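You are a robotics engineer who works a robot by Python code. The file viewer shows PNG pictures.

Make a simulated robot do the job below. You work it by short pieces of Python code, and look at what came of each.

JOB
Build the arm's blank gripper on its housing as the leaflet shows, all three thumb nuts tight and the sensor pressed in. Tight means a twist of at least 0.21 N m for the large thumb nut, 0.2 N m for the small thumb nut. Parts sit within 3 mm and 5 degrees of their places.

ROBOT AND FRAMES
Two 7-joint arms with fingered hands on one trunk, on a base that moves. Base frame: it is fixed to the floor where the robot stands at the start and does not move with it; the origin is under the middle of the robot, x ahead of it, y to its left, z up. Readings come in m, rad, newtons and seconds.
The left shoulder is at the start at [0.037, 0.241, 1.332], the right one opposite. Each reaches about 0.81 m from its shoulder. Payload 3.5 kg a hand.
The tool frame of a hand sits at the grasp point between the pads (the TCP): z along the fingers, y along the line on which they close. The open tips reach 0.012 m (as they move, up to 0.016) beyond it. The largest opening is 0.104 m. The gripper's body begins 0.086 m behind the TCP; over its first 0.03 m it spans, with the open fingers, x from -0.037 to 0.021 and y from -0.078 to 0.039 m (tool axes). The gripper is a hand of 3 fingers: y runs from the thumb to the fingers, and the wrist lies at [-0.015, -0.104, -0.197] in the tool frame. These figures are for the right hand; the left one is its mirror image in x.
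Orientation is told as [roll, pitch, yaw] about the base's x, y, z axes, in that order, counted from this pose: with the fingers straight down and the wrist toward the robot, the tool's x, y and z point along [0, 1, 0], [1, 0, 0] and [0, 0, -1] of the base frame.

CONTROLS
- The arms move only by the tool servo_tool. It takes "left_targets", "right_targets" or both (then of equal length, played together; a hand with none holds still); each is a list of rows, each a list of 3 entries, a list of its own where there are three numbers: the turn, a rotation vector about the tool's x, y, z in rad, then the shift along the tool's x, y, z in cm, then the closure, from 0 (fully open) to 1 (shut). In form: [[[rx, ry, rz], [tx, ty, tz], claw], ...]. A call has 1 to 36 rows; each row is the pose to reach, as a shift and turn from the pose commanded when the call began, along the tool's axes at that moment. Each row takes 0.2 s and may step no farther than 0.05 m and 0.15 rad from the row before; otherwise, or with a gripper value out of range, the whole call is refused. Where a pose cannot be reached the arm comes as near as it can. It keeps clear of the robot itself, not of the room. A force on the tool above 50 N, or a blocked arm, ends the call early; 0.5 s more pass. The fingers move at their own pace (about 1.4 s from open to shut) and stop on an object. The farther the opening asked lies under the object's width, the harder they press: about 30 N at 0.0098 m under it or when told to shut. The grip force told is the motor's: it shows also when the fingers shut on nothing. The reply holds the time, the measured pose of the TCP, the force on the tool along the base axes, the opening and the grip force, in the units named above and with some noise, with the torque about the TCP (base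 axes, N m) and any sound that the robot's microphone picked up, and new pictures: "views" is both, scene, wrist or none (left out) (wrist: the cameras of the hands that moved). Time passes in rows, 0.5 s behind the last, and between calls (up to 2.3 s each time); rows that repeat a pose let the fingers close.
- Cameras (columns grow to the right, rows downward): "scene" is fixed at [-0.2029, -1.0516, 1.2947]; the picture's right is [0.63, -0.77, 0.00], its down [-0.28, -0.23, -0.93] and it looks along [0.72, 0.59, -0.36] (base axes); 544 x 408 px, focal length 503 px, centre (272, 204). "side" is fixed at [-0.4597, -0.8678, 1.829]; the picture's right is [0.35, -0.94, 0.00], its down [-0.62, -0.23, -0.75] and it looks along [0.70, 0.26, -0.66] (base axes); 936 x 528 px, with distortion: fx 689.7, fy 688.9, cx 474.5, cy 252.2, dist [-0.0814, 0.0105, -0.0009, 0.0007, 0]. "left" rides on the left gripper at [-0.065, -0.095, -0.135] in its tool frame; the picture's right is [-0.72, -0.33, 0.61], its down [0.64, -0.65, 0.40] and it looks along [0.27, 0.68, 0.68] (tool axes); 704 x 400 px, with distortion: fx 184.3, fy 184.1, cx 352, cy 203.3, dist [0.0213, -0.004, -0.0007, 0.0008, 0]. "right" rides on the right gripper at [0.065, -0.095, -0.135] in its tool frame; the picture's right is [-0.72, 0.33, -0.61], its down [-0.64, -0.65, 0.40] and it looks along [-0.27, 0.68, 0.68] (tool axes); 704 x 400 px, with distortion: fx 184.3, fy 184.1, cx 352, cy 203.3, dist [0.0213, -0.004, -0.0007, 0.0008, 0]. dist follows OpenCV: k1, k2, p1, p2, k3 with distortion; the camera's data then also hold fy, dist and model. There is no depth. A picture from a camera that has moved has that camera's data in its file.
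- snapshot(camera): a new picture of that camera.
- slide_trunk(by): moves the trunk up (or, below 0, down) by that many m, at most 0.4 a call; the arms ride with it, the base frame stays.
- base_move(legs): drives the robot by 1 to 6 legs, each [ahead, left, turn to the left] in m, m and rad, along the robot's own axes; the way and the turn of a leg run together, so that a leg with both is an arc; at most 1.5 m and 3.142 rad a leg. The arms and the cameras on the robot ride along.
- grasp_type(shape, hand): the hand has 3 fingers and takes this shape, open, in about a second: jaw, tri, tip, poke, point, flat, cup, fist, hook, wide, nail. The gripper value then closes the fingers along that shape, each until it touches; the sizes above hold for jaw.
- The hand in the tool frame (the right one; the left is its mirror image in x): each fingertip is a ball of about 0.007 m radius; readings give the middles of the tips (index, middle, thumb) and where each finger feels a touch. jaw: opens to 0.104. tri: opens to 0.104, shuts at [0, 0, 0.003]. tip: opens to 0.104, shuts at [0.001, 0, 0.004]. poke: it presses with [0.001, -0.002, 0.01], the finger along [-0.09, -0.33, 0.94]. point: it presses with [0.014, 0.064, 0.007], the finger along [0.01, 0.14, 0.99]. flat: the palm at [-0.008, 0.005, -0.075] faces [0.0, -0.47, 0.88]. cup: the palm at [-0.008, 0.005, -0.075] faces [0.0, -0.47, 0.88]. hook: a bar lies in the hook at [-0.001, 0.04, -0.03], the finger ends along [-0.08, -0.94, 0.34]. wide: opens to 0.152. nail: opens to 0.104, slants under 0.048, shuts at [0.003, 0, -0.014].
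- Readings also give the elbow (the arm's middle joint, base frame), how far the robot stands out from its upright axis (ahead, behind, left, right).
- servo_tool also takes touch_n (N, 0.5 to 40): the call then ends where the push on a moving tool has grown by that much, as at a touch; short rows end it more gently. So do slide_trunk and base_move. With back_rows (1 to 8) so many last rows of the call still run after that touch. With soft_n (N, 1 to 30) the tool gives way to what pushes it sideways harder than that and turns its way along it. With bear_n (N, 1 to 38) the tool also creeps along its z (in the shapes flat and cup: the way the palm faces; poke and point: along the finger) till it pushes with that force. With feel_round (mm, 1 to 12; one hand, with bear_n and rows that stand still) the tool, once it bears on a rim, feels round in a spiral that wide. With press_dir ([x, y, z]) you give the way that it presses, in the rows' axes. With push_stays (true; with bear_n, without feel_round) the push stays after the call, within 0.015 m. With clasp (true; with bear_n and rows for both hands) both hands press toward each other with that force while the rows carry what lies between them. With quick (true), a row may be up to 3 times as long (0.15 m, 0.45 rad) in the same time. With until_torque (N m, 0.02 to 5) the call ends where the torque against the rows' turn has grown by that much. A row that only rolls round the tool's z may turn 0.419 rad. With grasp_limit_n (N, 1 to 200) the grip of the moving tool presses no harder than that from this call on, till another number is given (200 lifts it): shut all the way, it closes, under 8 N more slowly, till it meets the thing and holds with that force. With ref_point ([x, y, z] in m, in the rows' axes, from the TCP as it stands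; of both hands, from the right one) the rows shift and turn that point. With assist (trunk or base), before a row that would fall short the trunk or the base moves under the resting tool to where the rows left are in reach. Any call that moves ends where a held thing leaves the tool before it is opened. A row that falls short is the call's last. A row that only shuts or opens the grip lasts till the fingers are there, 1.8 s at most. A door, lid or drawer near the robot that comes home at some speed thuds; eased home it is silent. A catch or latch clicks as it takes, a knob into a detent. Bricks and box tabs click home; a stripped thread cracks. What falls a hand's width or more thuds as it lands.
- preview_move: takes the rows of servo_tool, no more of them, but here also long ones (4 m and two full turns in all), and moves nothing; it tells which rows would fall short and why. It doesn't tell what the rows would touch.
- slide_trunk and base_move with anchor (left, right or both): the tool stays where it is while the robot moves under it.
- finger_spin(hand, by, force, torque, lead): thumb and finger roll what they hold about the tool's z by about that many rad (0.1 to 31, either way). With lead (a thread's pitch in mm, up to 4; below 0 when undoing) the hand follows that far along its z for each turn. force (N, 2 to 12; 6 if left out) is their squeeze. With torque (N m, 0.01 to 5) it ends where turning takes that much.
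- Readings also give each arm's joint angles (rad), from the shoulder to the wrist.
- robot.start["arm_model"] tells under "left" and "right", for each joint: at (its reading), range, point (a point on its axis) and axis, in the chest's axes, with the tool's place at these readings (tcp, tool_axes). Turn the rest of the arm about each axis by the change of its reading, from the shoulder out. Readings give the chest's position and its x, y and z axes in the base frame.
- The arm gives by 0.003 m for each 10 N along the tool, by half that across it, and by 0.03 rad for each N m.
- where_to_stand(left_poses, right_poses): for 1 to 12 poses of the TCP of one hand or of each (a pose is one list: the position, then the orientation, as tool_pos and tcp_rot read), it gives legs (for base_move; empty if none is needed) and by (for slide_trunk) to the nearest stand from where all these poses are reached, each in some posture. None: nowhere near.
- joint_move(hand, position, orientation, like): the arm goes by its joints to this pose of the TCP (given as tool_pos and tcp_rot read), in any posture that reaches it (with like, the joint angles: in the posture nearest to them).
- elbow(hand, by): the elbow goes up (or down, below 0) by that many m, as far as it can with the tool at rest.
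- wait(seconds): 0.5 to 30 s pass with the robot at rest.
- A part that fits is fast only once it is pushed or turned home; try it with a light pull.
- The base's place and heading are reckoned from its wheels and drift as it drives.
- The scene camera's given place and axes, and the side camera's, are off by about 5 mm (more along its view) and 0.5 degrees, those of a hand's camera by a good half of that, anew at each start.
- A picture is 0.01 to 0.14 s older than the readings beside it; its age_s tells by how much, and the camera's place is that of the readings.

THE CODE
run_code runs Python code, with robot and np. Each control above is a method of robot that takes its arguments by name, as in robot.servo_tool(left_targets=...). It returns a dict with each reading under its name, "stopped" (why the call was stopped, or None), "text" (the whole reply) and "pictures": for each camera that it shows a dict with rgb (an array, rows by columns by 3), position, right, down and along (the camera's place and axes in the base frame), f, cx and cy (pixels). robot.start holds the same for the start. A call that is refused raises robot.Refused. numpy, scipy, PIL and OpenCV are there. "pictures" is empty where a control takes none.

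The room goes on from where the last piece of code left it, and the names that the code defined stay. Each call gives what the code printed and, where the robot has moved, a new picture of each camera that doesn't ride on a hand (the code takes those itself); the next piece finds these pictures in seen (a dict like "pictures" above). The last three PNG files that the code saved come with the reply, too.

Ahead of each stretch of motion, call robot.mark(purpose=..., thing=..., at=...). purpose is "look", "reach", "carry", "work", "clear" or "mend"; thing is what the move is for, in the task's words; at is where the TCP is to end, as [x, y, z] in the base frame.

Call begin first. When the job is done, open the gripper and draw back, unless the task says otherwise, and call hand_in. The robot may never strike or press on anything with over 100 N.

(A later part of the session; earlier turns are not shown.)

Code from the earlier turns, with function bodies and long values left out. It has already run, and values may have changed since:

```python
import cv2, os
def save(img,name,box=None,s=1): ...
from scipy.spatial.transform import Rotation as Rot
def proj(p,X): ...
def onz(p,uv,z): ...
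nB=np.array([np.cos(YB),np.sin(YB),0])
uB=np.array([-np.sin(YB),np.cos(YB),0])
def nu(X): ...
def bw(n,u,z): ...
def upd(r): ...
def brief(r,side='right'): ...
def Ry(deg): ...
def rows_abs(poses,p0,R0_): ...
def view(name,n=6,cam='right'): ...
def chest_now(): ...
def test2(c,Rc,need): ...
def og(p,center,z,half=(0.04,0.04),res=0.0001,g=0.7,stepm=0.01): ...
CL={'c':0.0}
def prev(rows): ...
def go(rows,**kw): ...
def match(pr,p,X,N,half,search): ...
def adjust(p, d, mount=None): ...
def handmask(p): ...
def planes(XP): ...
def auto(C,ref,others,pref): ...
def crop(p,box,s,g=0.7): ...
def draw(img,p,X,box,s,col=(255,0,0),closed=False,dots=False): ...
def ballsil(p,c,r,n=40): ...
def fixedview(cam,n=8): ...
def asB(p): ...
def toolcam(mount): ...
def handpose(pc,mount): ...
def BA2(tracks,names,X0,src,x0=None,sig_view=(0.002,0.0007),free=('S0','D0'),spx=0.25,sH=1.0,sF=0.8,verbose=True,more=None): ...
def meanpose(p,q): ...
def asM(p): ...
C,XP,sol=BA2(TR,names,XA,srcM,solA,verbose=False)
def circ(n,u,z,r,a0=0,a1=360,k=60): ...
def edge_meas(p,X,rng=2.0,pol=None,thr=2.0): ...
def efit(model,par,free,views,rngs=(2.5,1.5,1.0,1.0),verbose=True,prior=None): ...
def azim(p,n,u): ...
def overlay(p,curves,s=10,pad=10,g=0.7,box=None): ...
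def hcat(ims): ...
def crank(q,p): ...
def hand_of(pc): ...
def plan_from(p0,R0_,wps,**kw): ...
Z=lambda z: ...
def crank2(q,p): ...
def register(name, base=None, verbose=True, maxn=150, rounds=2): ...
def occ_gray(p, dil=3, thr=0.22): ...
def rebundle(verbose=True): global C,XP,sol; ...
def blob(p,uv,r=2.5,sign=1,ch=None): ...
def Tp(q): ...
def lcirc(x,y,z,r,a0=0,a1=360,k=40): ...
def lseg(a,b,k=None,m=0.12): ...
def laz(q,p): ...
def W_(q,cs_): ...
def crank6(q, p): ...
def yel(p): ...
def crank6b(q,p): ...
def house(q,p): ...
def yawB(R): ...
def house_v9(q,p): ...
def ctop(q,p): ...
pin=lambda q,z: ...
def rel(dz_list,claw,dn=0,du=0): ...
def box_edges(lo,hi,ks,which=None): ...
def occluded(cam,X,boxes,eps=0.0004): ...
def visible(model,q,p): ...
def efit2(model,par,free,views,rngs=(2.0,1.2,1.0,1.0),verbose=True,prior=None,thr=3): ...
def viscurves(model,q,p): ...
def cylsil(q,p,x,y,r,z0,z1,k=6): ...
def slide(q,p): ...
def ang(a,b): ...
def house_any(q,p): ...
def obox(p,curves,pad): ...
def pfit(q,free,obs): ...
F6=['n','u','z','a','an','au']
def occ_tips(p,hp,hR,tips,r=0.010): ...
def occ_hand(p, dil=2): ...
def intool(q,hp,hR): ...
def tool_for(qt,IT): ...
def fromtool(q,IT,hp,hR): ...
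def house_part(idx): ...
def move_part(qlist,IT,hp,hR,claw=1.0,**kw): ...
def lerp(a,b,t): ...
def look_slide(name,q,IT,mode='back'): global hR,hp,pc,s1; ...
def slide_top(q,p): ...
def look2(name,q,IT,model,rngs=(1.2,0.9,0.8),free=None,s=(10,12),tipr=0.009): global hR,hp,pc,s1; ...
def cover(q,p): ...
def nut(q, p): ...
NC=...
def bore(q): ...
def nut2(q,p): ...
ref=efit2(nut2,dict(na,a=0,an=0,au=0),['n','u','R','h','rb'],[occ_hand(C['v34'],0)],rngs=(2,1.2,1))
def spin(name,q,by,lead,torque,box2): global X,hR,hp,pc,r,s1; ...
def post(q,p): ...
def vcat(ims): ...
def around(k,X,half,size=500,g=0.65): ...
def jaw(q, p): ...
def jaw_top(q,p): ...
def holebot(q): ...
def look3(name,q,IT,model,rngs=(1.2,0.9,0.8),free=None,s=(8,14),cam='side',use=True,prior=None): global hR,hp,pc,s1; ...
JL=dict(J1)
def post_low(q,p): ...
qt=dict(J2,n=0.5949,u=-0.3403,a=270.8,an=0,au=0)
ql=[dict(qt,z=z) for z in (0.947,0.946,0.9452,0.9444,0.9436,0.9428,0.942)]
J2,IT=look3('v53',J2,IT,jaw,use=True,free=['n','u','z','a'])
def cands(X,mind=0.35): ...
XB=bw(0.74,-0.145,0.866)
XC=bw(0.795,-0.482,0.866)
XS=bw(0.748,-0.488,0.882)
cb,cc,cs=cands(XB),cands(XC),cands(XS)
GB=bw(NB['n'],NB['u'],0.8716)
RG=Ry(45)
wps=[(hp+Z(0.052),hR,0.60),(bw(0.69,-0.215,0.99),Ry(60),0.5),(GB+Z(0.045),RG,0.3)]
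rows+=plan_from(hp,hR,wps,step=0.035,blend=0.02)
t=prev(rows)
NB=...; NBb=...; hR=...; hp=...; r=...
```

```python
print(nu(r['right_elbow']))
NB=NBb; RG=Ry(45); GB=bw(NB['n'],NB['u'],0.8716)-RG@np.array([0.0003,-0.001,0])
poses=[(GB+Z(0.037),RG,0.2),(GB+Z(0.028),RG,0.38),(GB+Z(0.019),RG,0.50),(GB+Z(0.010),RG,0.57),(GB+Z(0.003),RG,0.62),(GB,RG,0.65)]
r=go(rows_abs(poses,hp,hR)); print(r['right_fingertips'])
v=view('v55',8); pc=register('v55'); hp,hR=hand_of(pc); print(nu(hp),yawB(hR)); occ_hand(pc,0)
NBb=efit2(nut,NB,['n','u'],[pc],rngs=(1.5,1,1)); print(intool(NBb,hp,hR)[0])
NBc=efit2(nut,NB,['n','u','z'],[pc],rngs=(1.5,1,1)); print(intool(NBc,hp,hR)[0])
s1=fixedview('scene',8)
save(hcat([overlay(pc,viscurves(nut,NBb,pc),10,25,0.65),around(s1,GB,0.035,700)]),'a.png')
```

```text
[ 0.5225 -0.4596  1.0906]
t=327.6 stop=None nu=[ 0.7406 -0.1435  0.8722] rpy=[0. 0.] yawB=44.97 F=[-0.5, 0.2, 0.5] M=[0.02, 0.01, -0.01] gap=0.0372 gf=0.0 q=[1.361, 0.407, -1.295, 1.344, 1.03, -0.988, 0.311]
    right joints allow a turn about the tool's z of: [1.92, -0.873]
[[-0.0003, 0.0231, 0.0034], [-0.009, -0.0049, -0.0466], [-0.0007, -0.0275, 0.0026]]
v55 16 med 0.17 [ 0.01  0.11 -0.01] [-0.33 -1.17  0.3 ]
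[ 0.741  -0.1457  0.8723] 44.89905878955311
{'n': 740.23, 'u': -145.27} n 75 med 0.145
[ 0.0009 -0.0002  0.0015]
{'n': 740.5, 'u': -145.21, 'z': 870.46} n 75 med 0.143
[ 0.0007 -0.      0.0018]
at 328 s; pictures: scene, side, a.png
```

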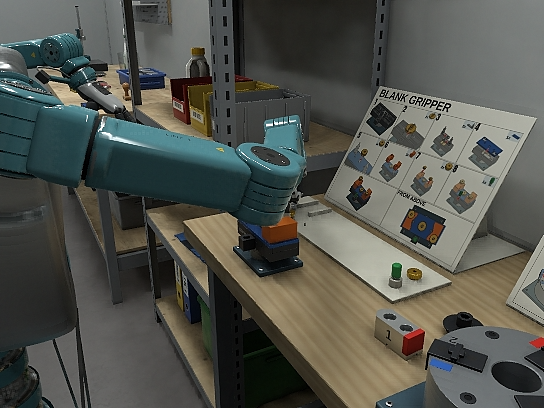

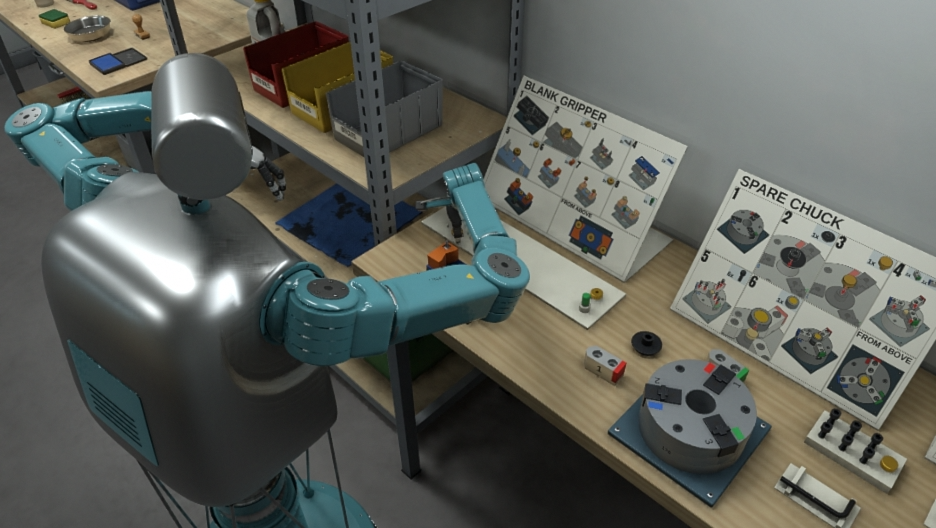

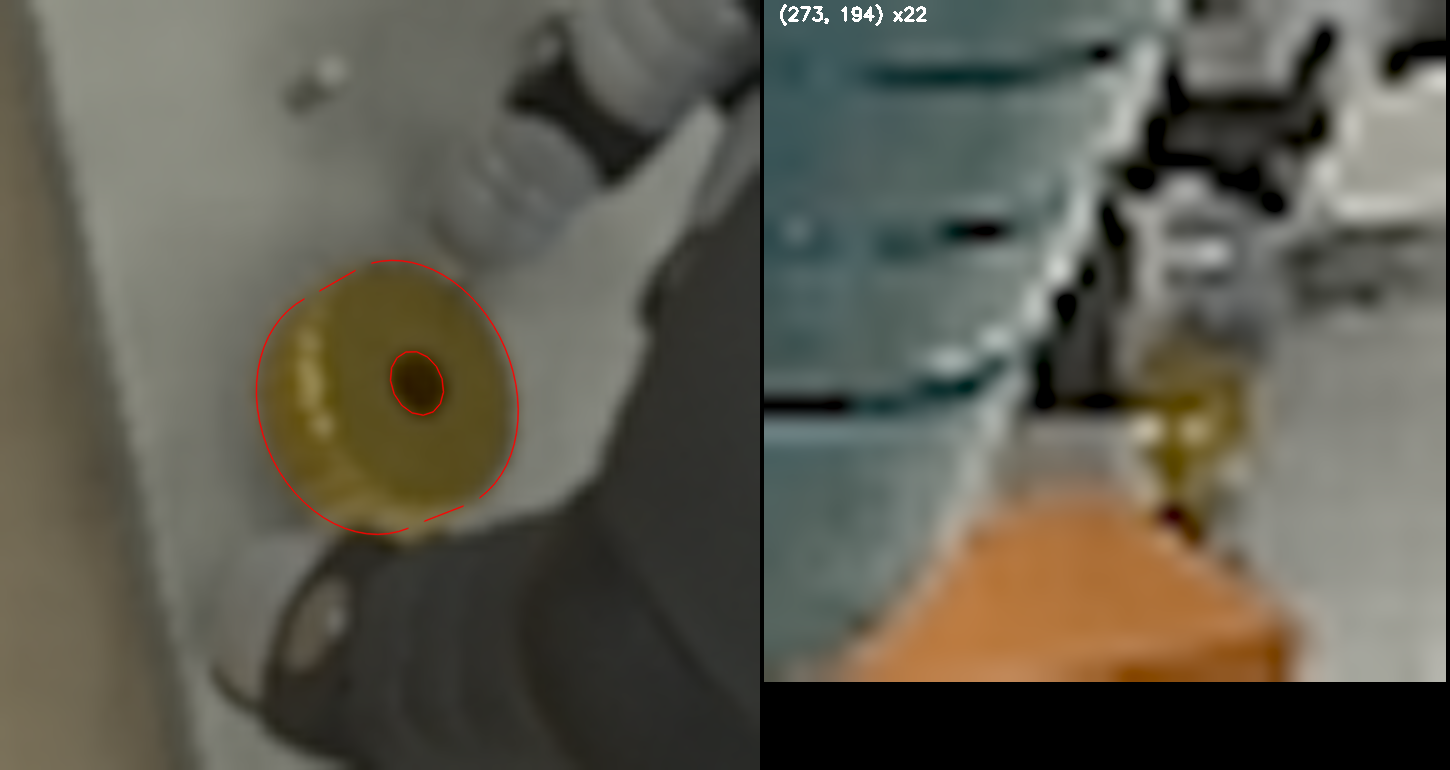

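```python
NB=NBb
rows=[[[0,0,0],[0.09,0.14,0.14],0.70],[[0,0,0],[0.09,0.14,0.14],0.75],[[0,0,0],[0.09,0.14,0.14],1.0]]
r=go(rows,grasp_limit_n=8); print(r['right_fingertips'])
v=view('v56',8); pc=register('v56'); hp,hR=hand_of(pc); print(nu(hp),yawB(hR)); occ_hand(pc,0)
NBb=efit2(nut2,NB,['n','u'],[pc],rngs=(2,1.2,1)); print(intool(NBb,hp,hR)[0])
a=blob(pc,proj(pc,Tp(NBb)[0])[0],3.5,-1,(1,1,0)); X=onz(pc,a,NB['z']); print(a,nu(X),hR.T@(X-hp))
save(overlay(pc,viscurves(nut,NBb,pc),10,25,0.55),'a.png')
```

```text
t=329.8 stop=None nu=[ 0.7407 -0.1425  0.8703] rpy=[0. 0.] yawB=44.97 F=[0.3, -0.3, 1.0] M=[0.03, -0.04, 0.02] gap=0.0218 gf=2.9 q=[1.36, 0.401, -1.295, 1.34, 1.026, -0.986, 0.314]
    right_touch: [[-0.0009, 0.0141, 0.0035], -, [-0.0005, -0.0122, 0.0034]]
    right joints allow a turn about the tool's z of: [1.92, -0.873]
[[-0.0005, 0.0168, 0.004], [-0.0089, -0.003, -0.0542], [-0.0006, -0.0181, 0.0028]]
v56 16 med 0.16 [ 0.01  0.1  -0.03] [-0.02 -0.87  1.8 ]
[ 0.7406 -0.144   0.8713] 44.91639038360934
{'n': 742.95, 'u': -143.78} n 50 med 0.13
[-0.0015  0.0018  0.0005]
[348.4292 235.6909] [ 0.7428 -0.1441  0.8708] [-0.0017  0.0015  0.0005]
at 330 s; pictures: scene, side, a.png
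```

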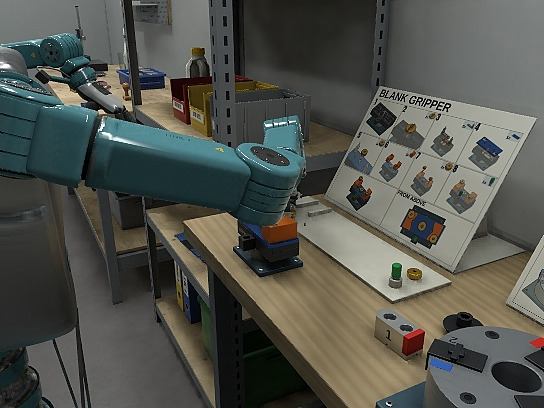

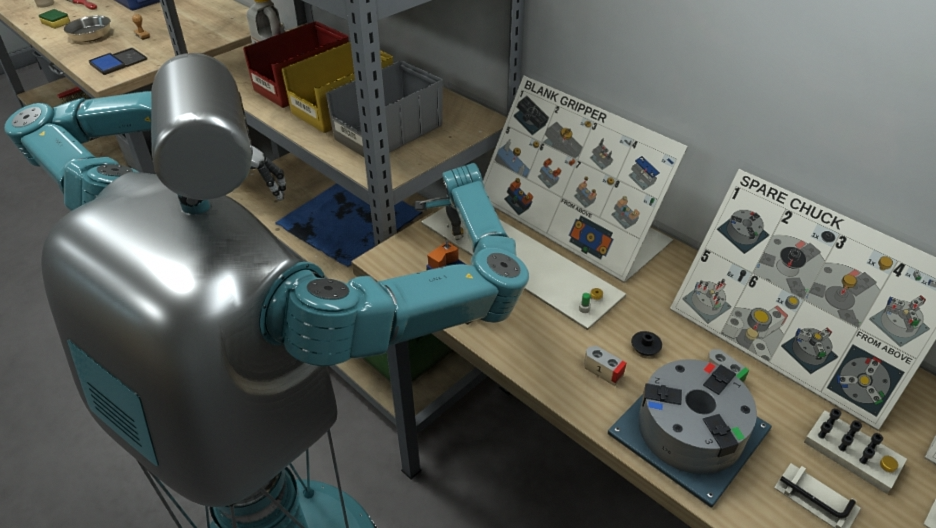

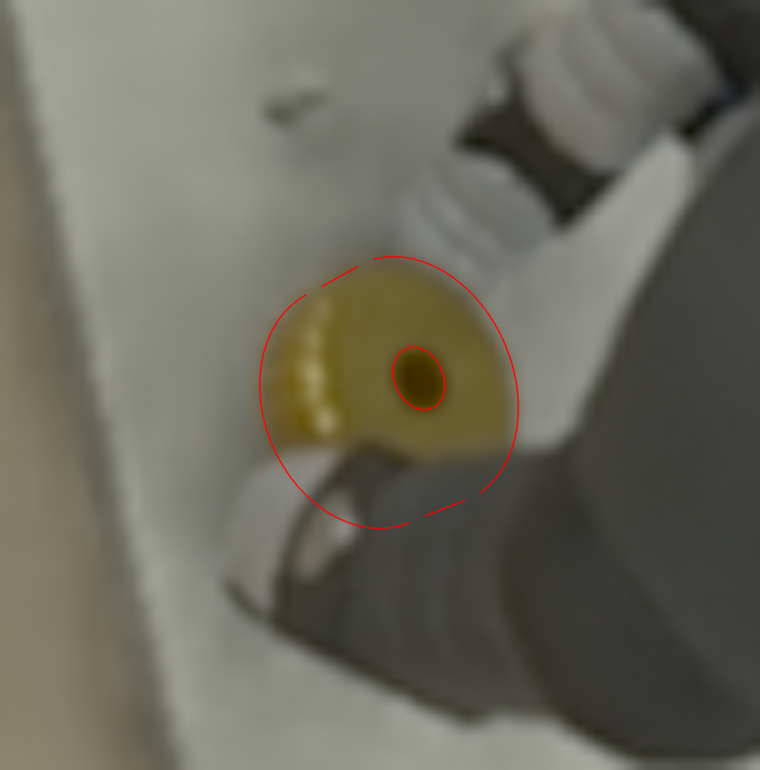

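```python
N1=dict(NBb); IT=intool(N1,hp,hR)
qt=dict(N1,n=0.6277,u=-0.2313,z=0.9845,a=15)
pt,Rt=tool_for(qt,IT); print(nu(pt),yawB(Rt))
wps=[(hp+Z(0.03),hR,1),(bw(0.70,-0.175,0.992),Ry(52),1),(pt+Z(0.006)+0.01*nB+0.007*uB,Ry(59),1),(pt,Rt,1)]
rows=[[[0,0,0],[0,0,-0.1],1.0],[[0,0,0],[0,0,-0.7],1.0]]+plan_from(hp,hR,wps,step=0.025,blend=0.02)
for x in rows: print(nu(hp+hR@np.array(x[1])/100),round(yawB(hR@Rot.from_rotvec(x[0]).as_matrix())))
t=prev(rows)
if 'every row' in t['text']:
    robot.mark(purpose='carry',thing='first small thumb nut',at=list(map(float,pt-Z(0.018))))
    r=go(rows,grasp_limit_n=10); print(r['right_fingertips'])
    N1,IT=look3('v57',N1,IT,nut2,rngs=(2,1.2,0.9),use=False,free=['n','u','an','au'],s=(11,16)); print(IT[0])
    save(crop(pc,(290,170,420,320),7,0.6),'b.png')
```

```text
[ 0.6255 -0.2321  0.985 ] 59.91639038360933
[ 0.7406 -0.144   0.8723] 45
[ 0.7406 -0.144   0.8783] 45
[ 0.7406 -0.144   0.8828] 45
[ 0.7374 -0.1464  0.9046] 45
[ 0.7299 -0.1521  0.9251] 47
[ 0.721  -0.159   0.9451] 48
[ 0.712  -0.1658  0.9651] 50
[ 0.7021 -0.1734  0.9829] 51
[ 0.6879 -0.1844  0.9912] 53
[ 0.67   -0.1983  0.9915] 55
[ 0.6519 -0.2123  0.9913] 57
[ 0.6341 -0.226   0.989 ] 59
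[ 0.6255 -0.2321  0.985 ] 60
13 ['every row is in reach']
t=332.8 stop=None nu=[ 0.6262 -0.2313  0.9836] rpy=[-0.29 -0.29] yawB=60.33 F=[-0.6, 0.0, -0.4] M=[-0.05, 0.01, 0.02] gap=0.0215 gf=5.0 q=[1.447, 0.845, -1.166, 1.993, 1.335, -1.183, 0.216]
    right_touch: [[-0.0004, 0.0126, 0.0041], -, [-0.001, -0.0124, 0.0036]]
    right joints allow a turn about the tool's z of: [2.793, -2.967]
[[-0.0005, 0.0168, 0.004], [-0.0087, -0.0026, -0.0558], [-0.0006, -0.0181, 0.0028]]
v57 28 med 0.23 [-0.   -0.17  0.02] [-0.78 -0.27 -0.5 ]
pred {'n': 628.71, 'u': -230.65, 'z': 982.77, 'a': 15.43, 'an': 0.17, 'au': -0.61}
{'n': 628.91, 'u': -231.12, 'an': 1.43, 'au': 2.14} n 48 med 0.116
[-0.0019  0.0015  0.0005]
at 333 s; pictures: scene, side, a.png, b.png
```

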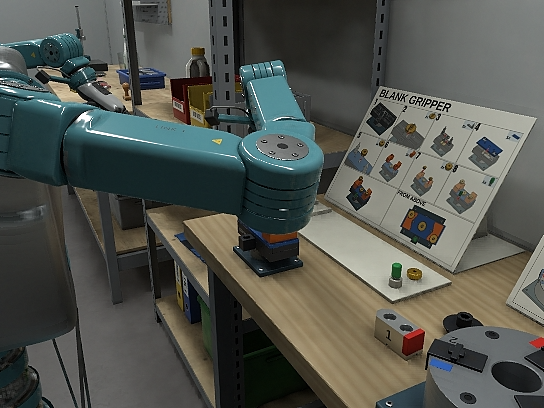

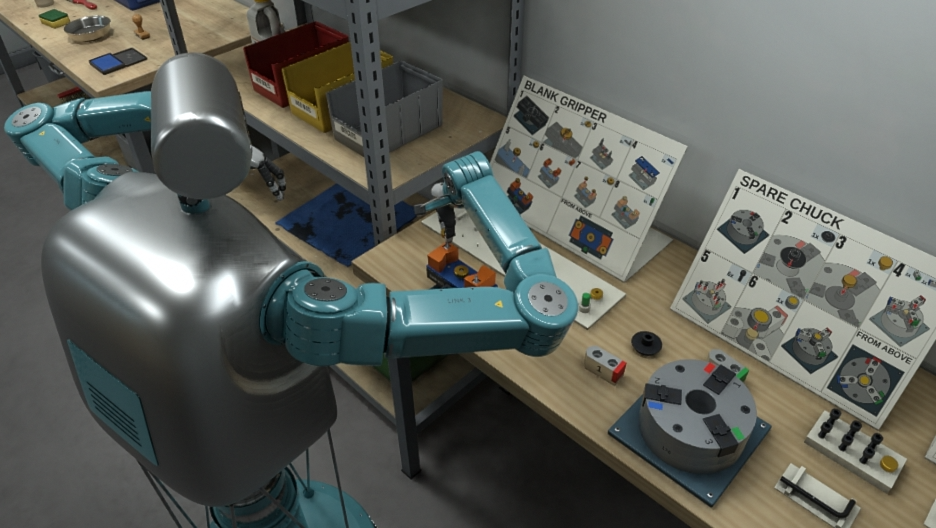

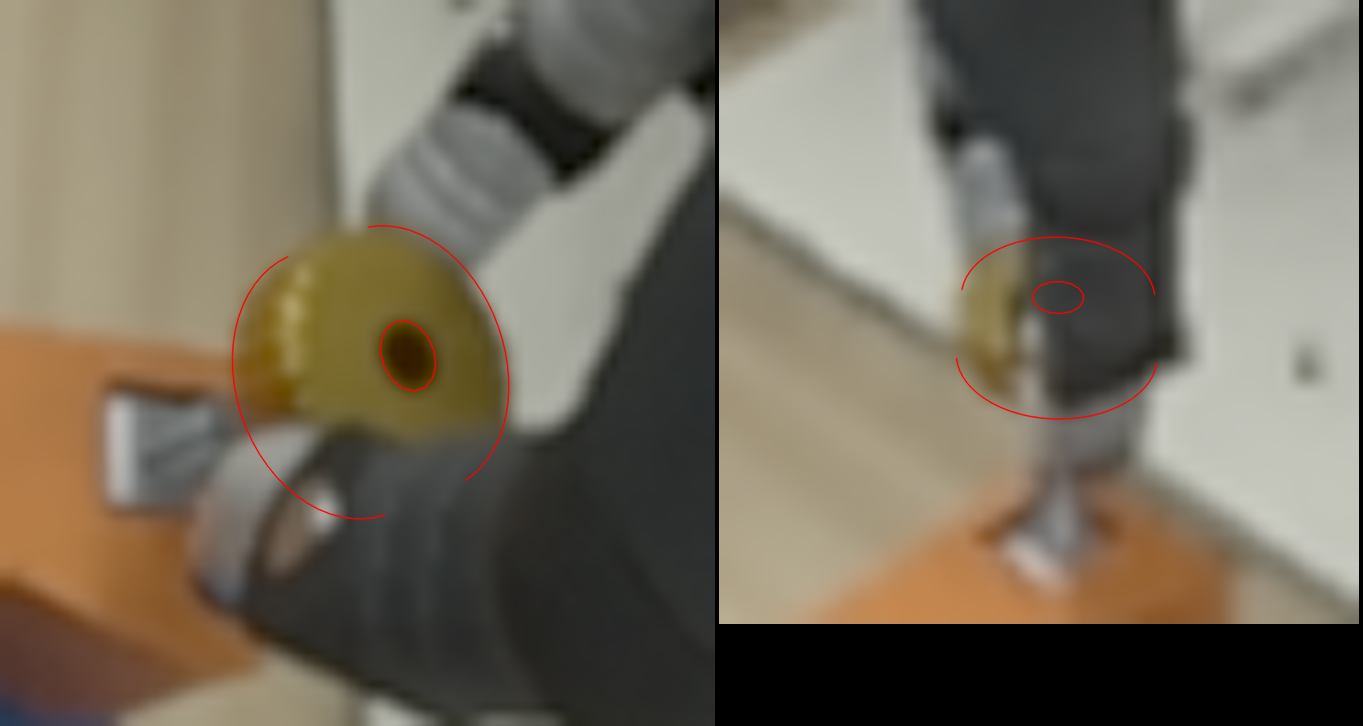

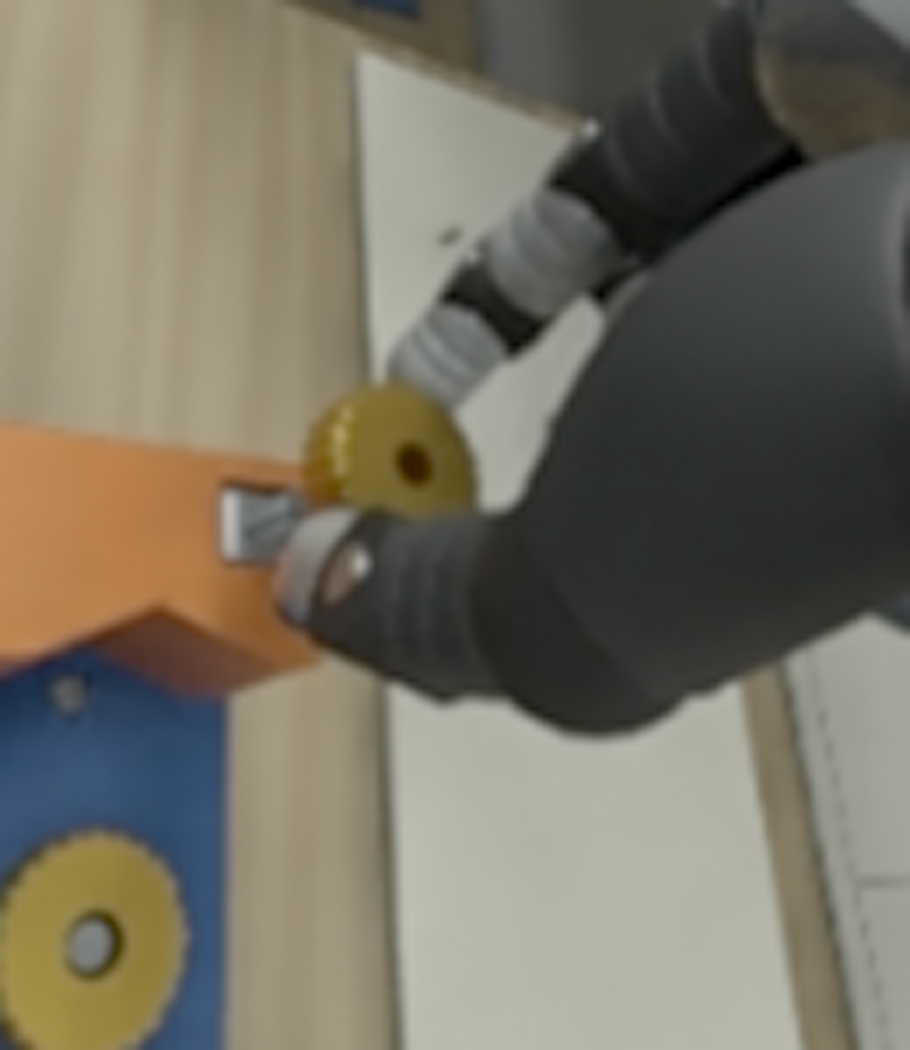

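```python
def jaw_nohole(q,p):
    c,b=jaw(q,p); return c[:-4],b
occ_hand(pc,1); m=pc['occ']; cv2.fillPoly(m,[proj(pc,ballsil(pc,Tp(N1)[0]-Z(0.004),0.0155)).round().astype(np.int32)],1)
JLb=efit2(jaw_nohole,dict(JL,an=0,au=0),['n','u','z','a'],[pc,s1],rngs=(1.5,1,1))
JLc=efit2(jaw_nohole,JLb,F6,[pc,s1],rngs=(1,1))
save(hcat([og(pc,(0.628,-0.231),0.945,(0.016,0.016),0.00005,0.6,0.005),og(s1,(0.628,-0.231),0.945,(0.016,0.016),0.00005,0.6,0.005)]),'a.png')
save(hcat([overlay(pc,viscurves(jaw,JLb,pc),9,10,0.6),overlay(s1,viscurves(jaw,JLb,s1),18,8,0.6)]),'b.png')
```

```text
{'n': 627.51, 'u': -229.91, 'z': 944.55, 'a': 91.03} n 212 med 0.218
{'n': 627.03, 'u': -230.23, 'z': 945.57, 'a': 90.62, 'an': 0.26, 'au': -1.98} n 209 med 0.139
at 333 s; pictures: a.png, b.png
```

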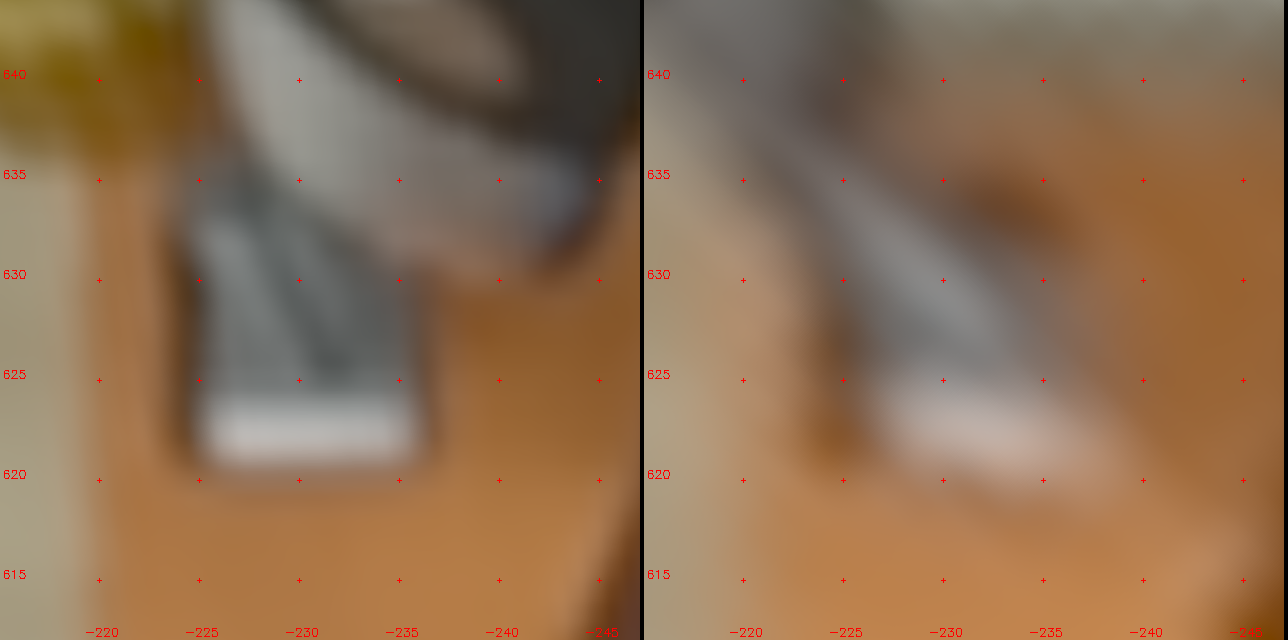

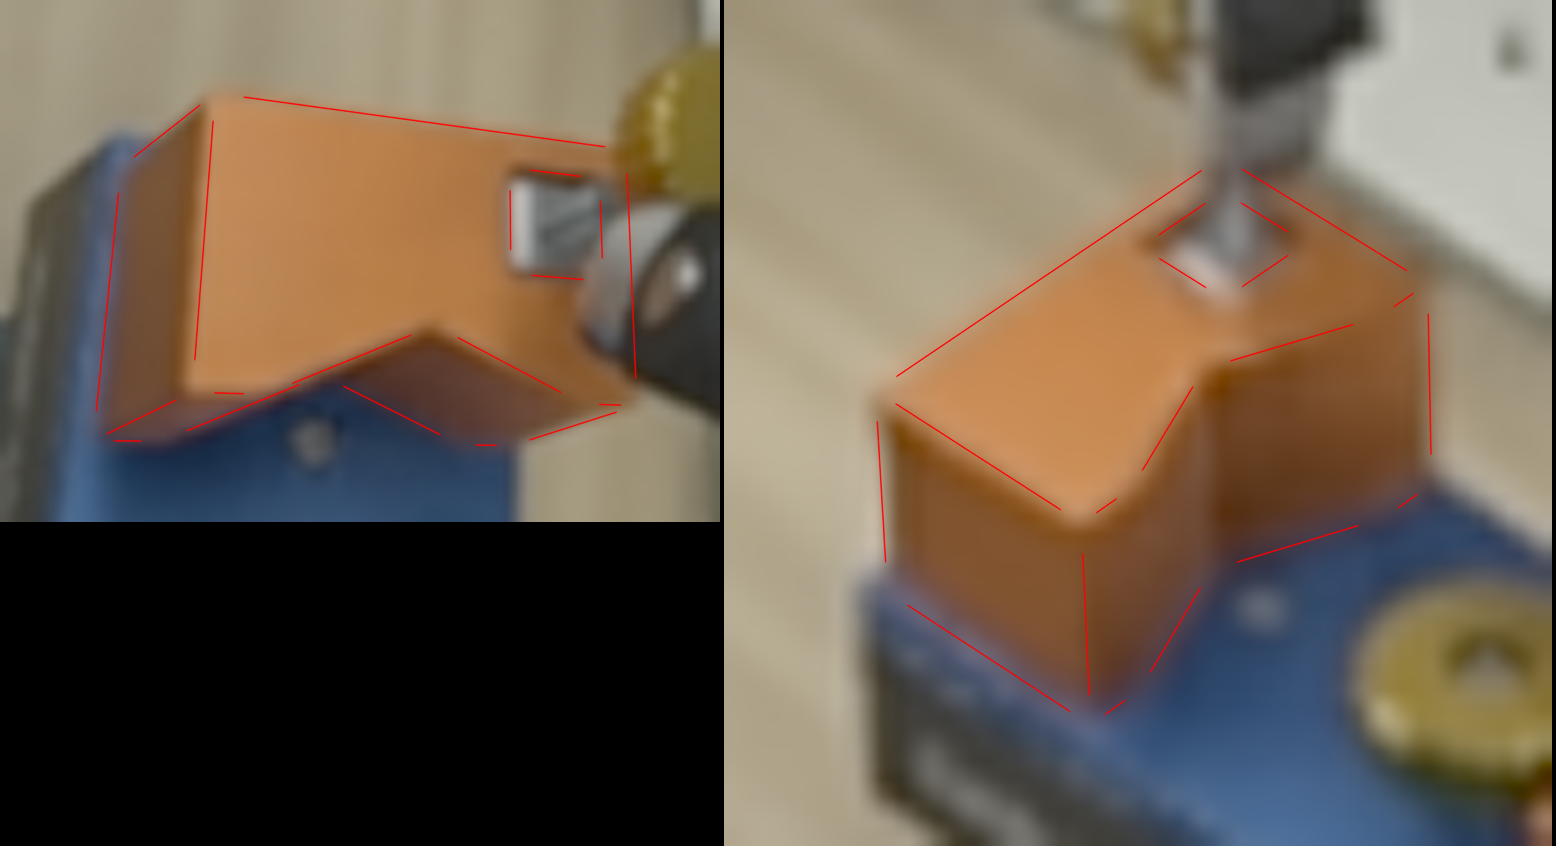

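```python
JL=JLc
def nutpos(name,q,IT,cam='side',s=(11,16)):
    global pc,s1,hp,hR
    v=view(name,10); pc=register(name); hp,hR=hand_of(pc); s1=fixedview(cam,10); occ_hand(pc,0)
    q=fromtool(q,IT,hp,hR); a=blob(pc,proj(pc,Tp(q)[0])[0],3.5,-1,(1,1,0)); X=nu(onz(pc,a,q['z']))
    print('pred',np.round([q['n'],q['u'],q['z']],4),'bore',X,a.round(2)); q=dict(q,n=X[0],u=X[1])
    save(hcat([overlay(pc,viscurves(nut2,q,pc),s[0],22,0.6),overlay(s1,viscurves(nut2,q,s1),s[1],16,0.6)]),'a.png')
    return q,intool(q,hp,hR)
N1=dict(N1,an=0.1,au=-0.3); a=blob(pc,proj(pc,Tp(N1)[0])[0],3.5,-1,(1,1,0)); X=nu(onz(pc,a,N1['z'])); print(a,X); N1=dict(N1,n=X[0],u=X[1]); IT=intool(N1,hp,hR)
qt=dict(N1,n=0.6277,u=-0.2306,an=0,au=0)
r=move_part([dict(qt,z=z) for z in (0.979,0.9755,0.9735,0.973)],IT,hp,hR,touch_n=2.5)
N1,IT=nutpos('v58',N1,IT); print(IT[0])
```

```text
[348.6296 235.9041] [ 0.6289 -0.2312  0.9828]
t=333.9 stop=None nu=[ 0.6246 -0.231   0.9749] rpy=[0.4  0.46] yawB=60.27 F=[0.5, -1.1, 0.0] M=[-0.02, 0.01, 0.0] gap=0.0215 gf=4.4 q=[1.429, 0.841, -1.175, 1.988, 1.328, -1.176, 0.213]
    right_touch: [[-0.0016, 0.0134, 0.0041], -, [-0.0009, -0.0119, 0.0029]]
    right joints allow a turn about the tool's z of: [2.793, -2.967]
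v58 27 med 0.21 [-0.01 -0.21  0.1 ] [-0.63 -0.74 -1.64]
pred [ 0.6276 -0.2313  0.9727] bore [ 0.6276 -0.2314  0.9727] [348.63 235.95]
[-0.002   0.0014  0.0005]
at 334 s; pictures: scene, side, a.png
```

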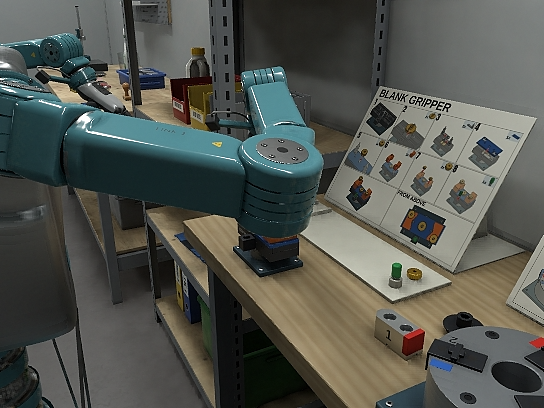

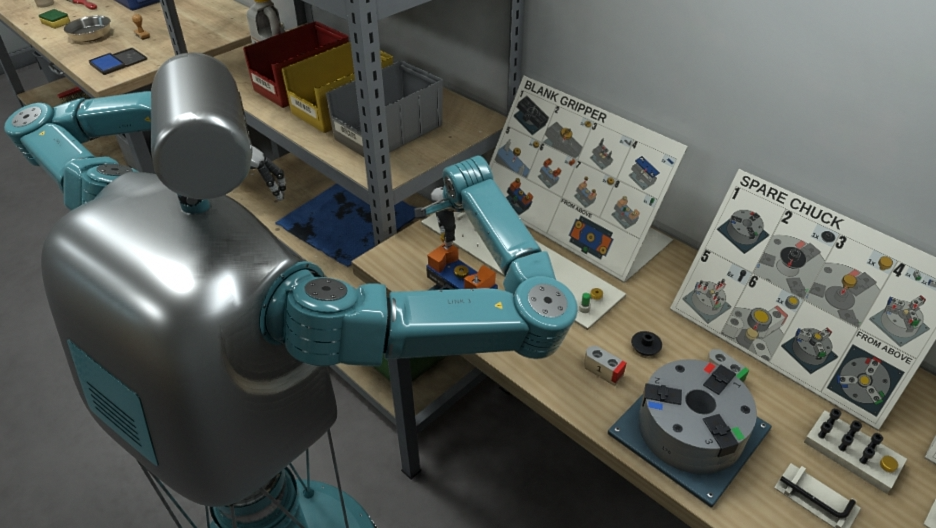

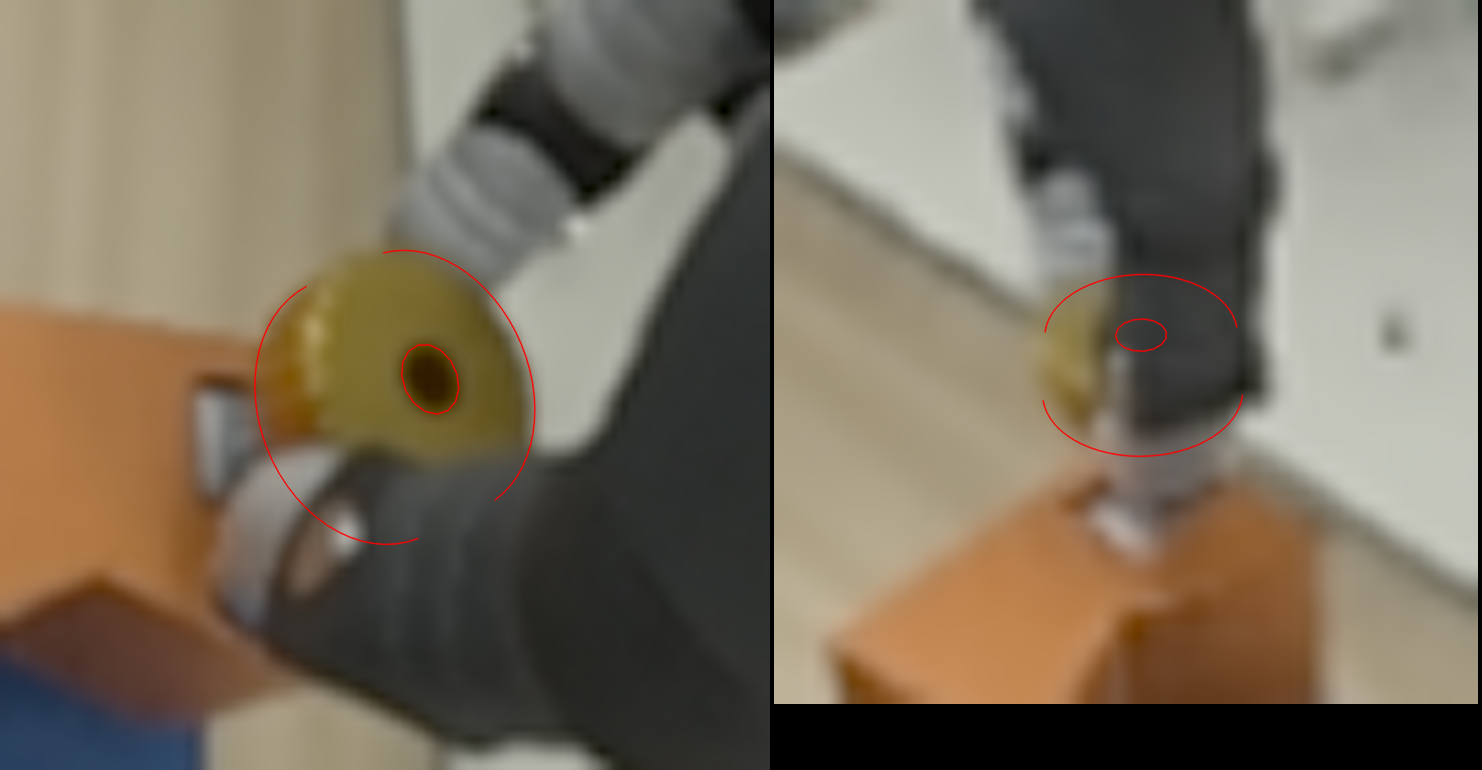

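```python
qt=dict(N1,n=0.6277,u=-0.2306,an=0,au=0)
r=move_part([dict(qt,z=z) for z in (0.9722,0.9714,0.9706,0.9698,0.969,0.968,0.967,0.966,0.965,0.964)],IT,hp,hR,touch_n=2.5)
N1,IT2=nutpos('v59',N1,IT); print(IT2[0],r['right_fingertips'])
```

```text
t=336.3 stop=None nu=[ 0.6254 -0.23    0.9658] rpy=[-0.23 -0.23] yawB=60.27 F=[-0.3, 0.8, 0.1] M=[0.0, 0.02, 0.0] gap=0.0215 gf=4.3 q=[1.408, 0.846, -1.182, 1.998, 1.297, -1.154, 0.218]
    right_touch: [[-0.0011, 0.013, 0.0044], -, [-0.0008, -0.0122, 0.0025]]
    right joints allow a turn about the tool's z of: [3.142, -3.142]
v59 23 med 0.3 [ 0.08 -0.07  0.11] [-0.36 -0.55 -0.04]
pred [ 0.6279 -0.2305  0.9648] bore [ 0.6281 -0.2306  0.9648] [348.84 236.11]
[-0.0023  0.0014  0.0005] [[-0.0005, 0.0168, 0.004], [-0.0087, -0.0026, -0.0558], [-0.0006, -0.0181, 0.0028]]
at 336 s; pictures: scene, side, a.png
```

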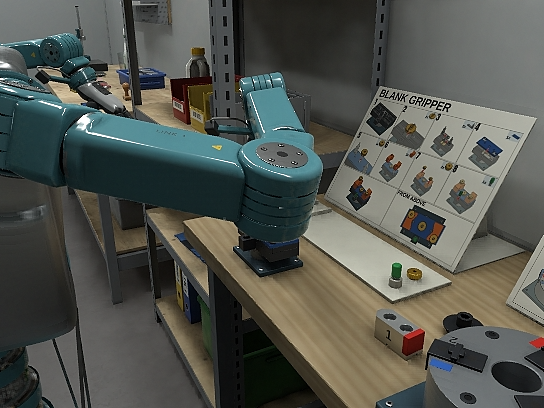

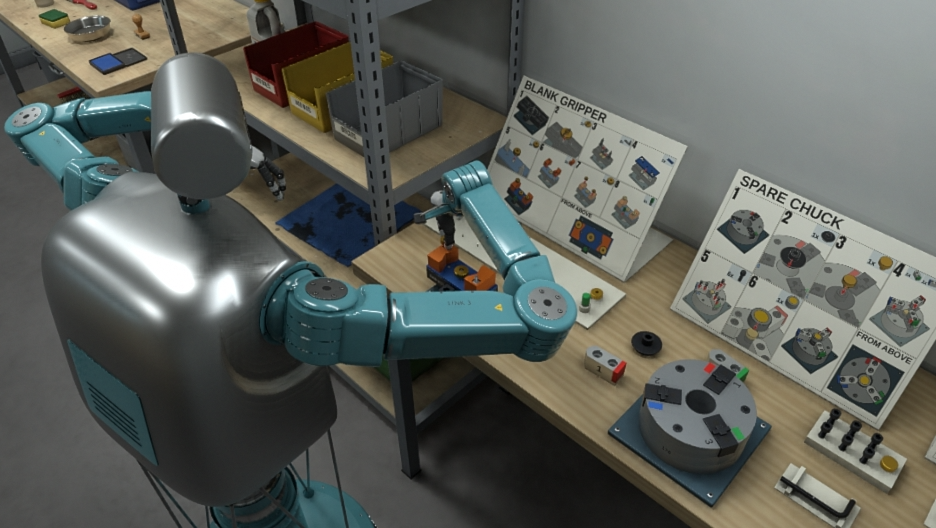

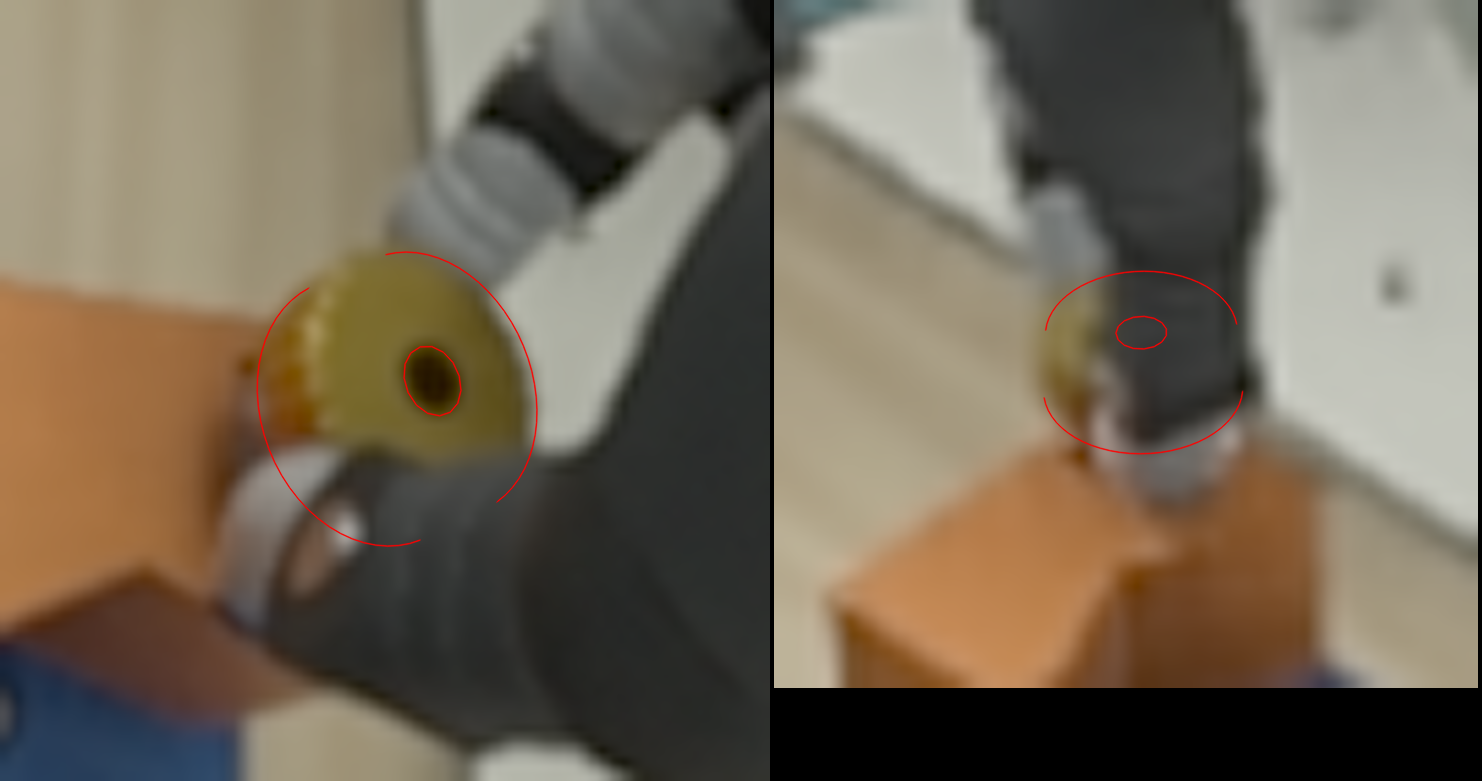

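```python
IT=IT2; qt=dict(N1,n=0.6279,u=-0.2306,an=0,au=0)
r=move_part([dict(qt,z=z) for z in (0.964,0.9632,0.9624,0.9616,0.9608,0.960)],IT,hp,hR,touch_n=2.5)
N1,IT2=nutpos('v60',N1,IT); print(IT2[0],r['right_fingertips'])
```

```text
t=337.8 stop=None nu=[ 0.6267 -0.2285  0.9625] rpy=[-0.23 -0.23] yawB=60.27 F=[0.0, 0.4, 1.7] M=[-0.03, -0.01, 0.01] gap=0.0205 gf=4.2 q=[1.4, 0.845, -1.185, 1.997, 1.288, -1.147, 0.216]
    right_touch: [[-0.0029, 0.0114, 0.0036], -, [-0.0014, -0.0126, 0.0025]]
    right joints allow a turn about the tool's z of: [3.142, -3.142]
v60 23 med 0.24 [0.06 0.01 0.08] [-0.48 -0.76 -0.36]
pred [ 0.6282 -0.2302  0.961 ] bore [ 0.6296 -0.2301  0.961 ] [349.96 236.19]
[-0.0034  0.0022  0.0005] [[-0.0005, 0.0168, 0.004], [-0.0087, -0.0026, -0.0558], [-0.0006, -0.0181, 0.0028]]
at 338 s; pictures: scene, side, a.png
```

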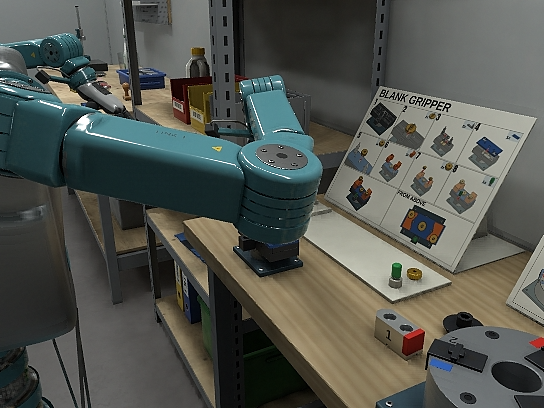

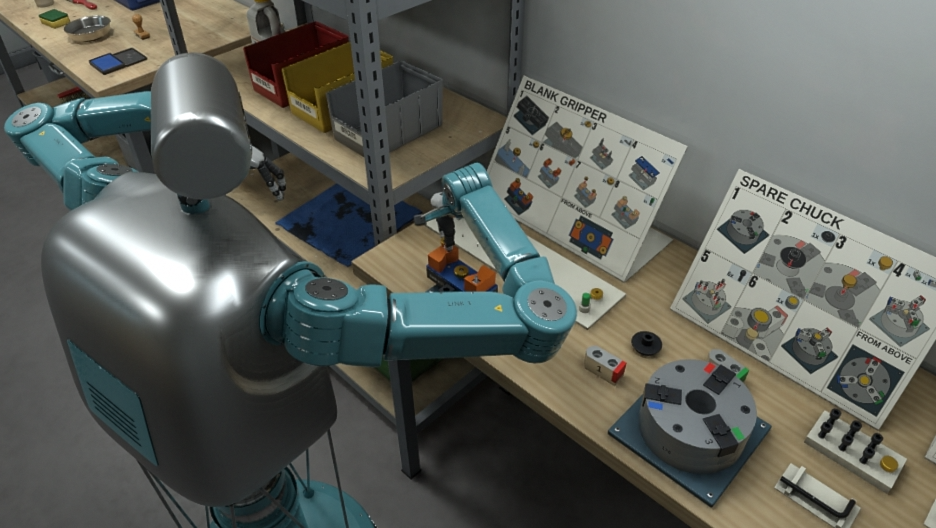

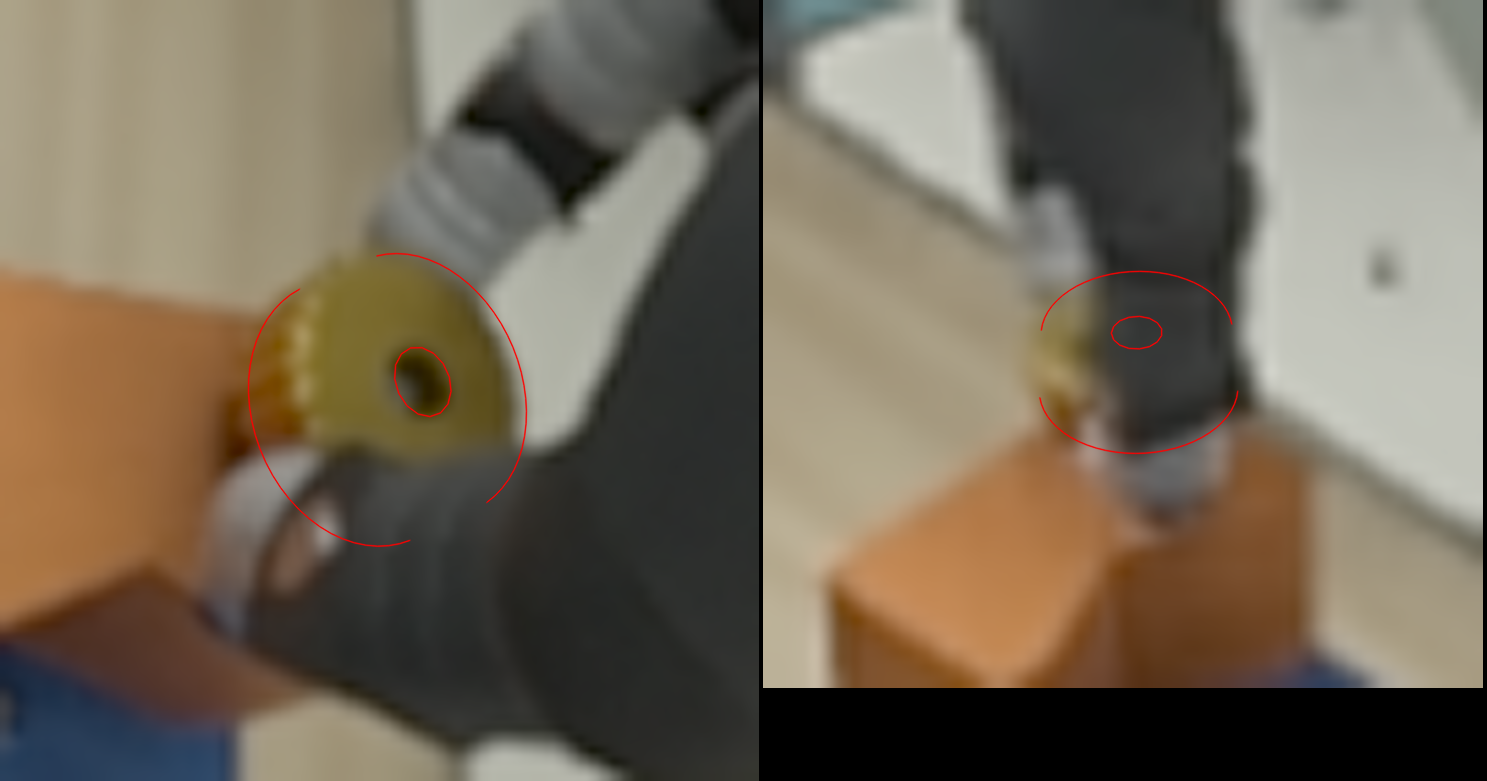

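```python
robot.mark(purpose='work',thing='first small thumb nut',at=list(map(float,hp-Z(0.003))))
def spin2(name,by,lead,torque,cen,cam='side',**kw):
    global r,pc,hp,hR,s1
    r=upd(robot.finger_spin(hand='right',by=by,lead=lead,torque=torque,**kw)); brief(r); print(r['right_fingertips'])
    v=view(name,10); pc=register(name); hp,hR=hand_of(pc); print(nu(hp),yawB(hR)); s1=fixedview(cam,10); occ_hand(pc,0)
    save(hcat([crop(pc,(305,200,385,280),10,0.6),around(s1,cen,0.04,800,0.6)]),'a.png')
spin2('v61',12.5,0.8,0.06,bw(0.628,-0.231,0.95))
```

```text
t=373.8 stop=None nu=[ 0.6247 -0.23    0.9595] rpy=[-0.23 -0.23] yawB=60.27 F=[-0.2, 0.2, -0.9] M=[0.0, 0.01, -0.03] gap=0.0289 gf=0.1 q=[1.395, 0.845, -1.187, 1.997, 1.283, -1.141, 0.216]
    fingers rolled: 12.479
    strokes: 18
[[0.0059, 0.0214, 0.004], [-0.0094, -0.0023, -0.0487], [-0.0069, -0.0205, 0.0023]]
v61 24 med 0.22 [0.05 0.   0.13] [ 0.74 -0.64 -0.26]
[ 0.6254 -0.2302  0.9588] 60.36081599531655
at 374 s; pictures: scene, side, a.png
```

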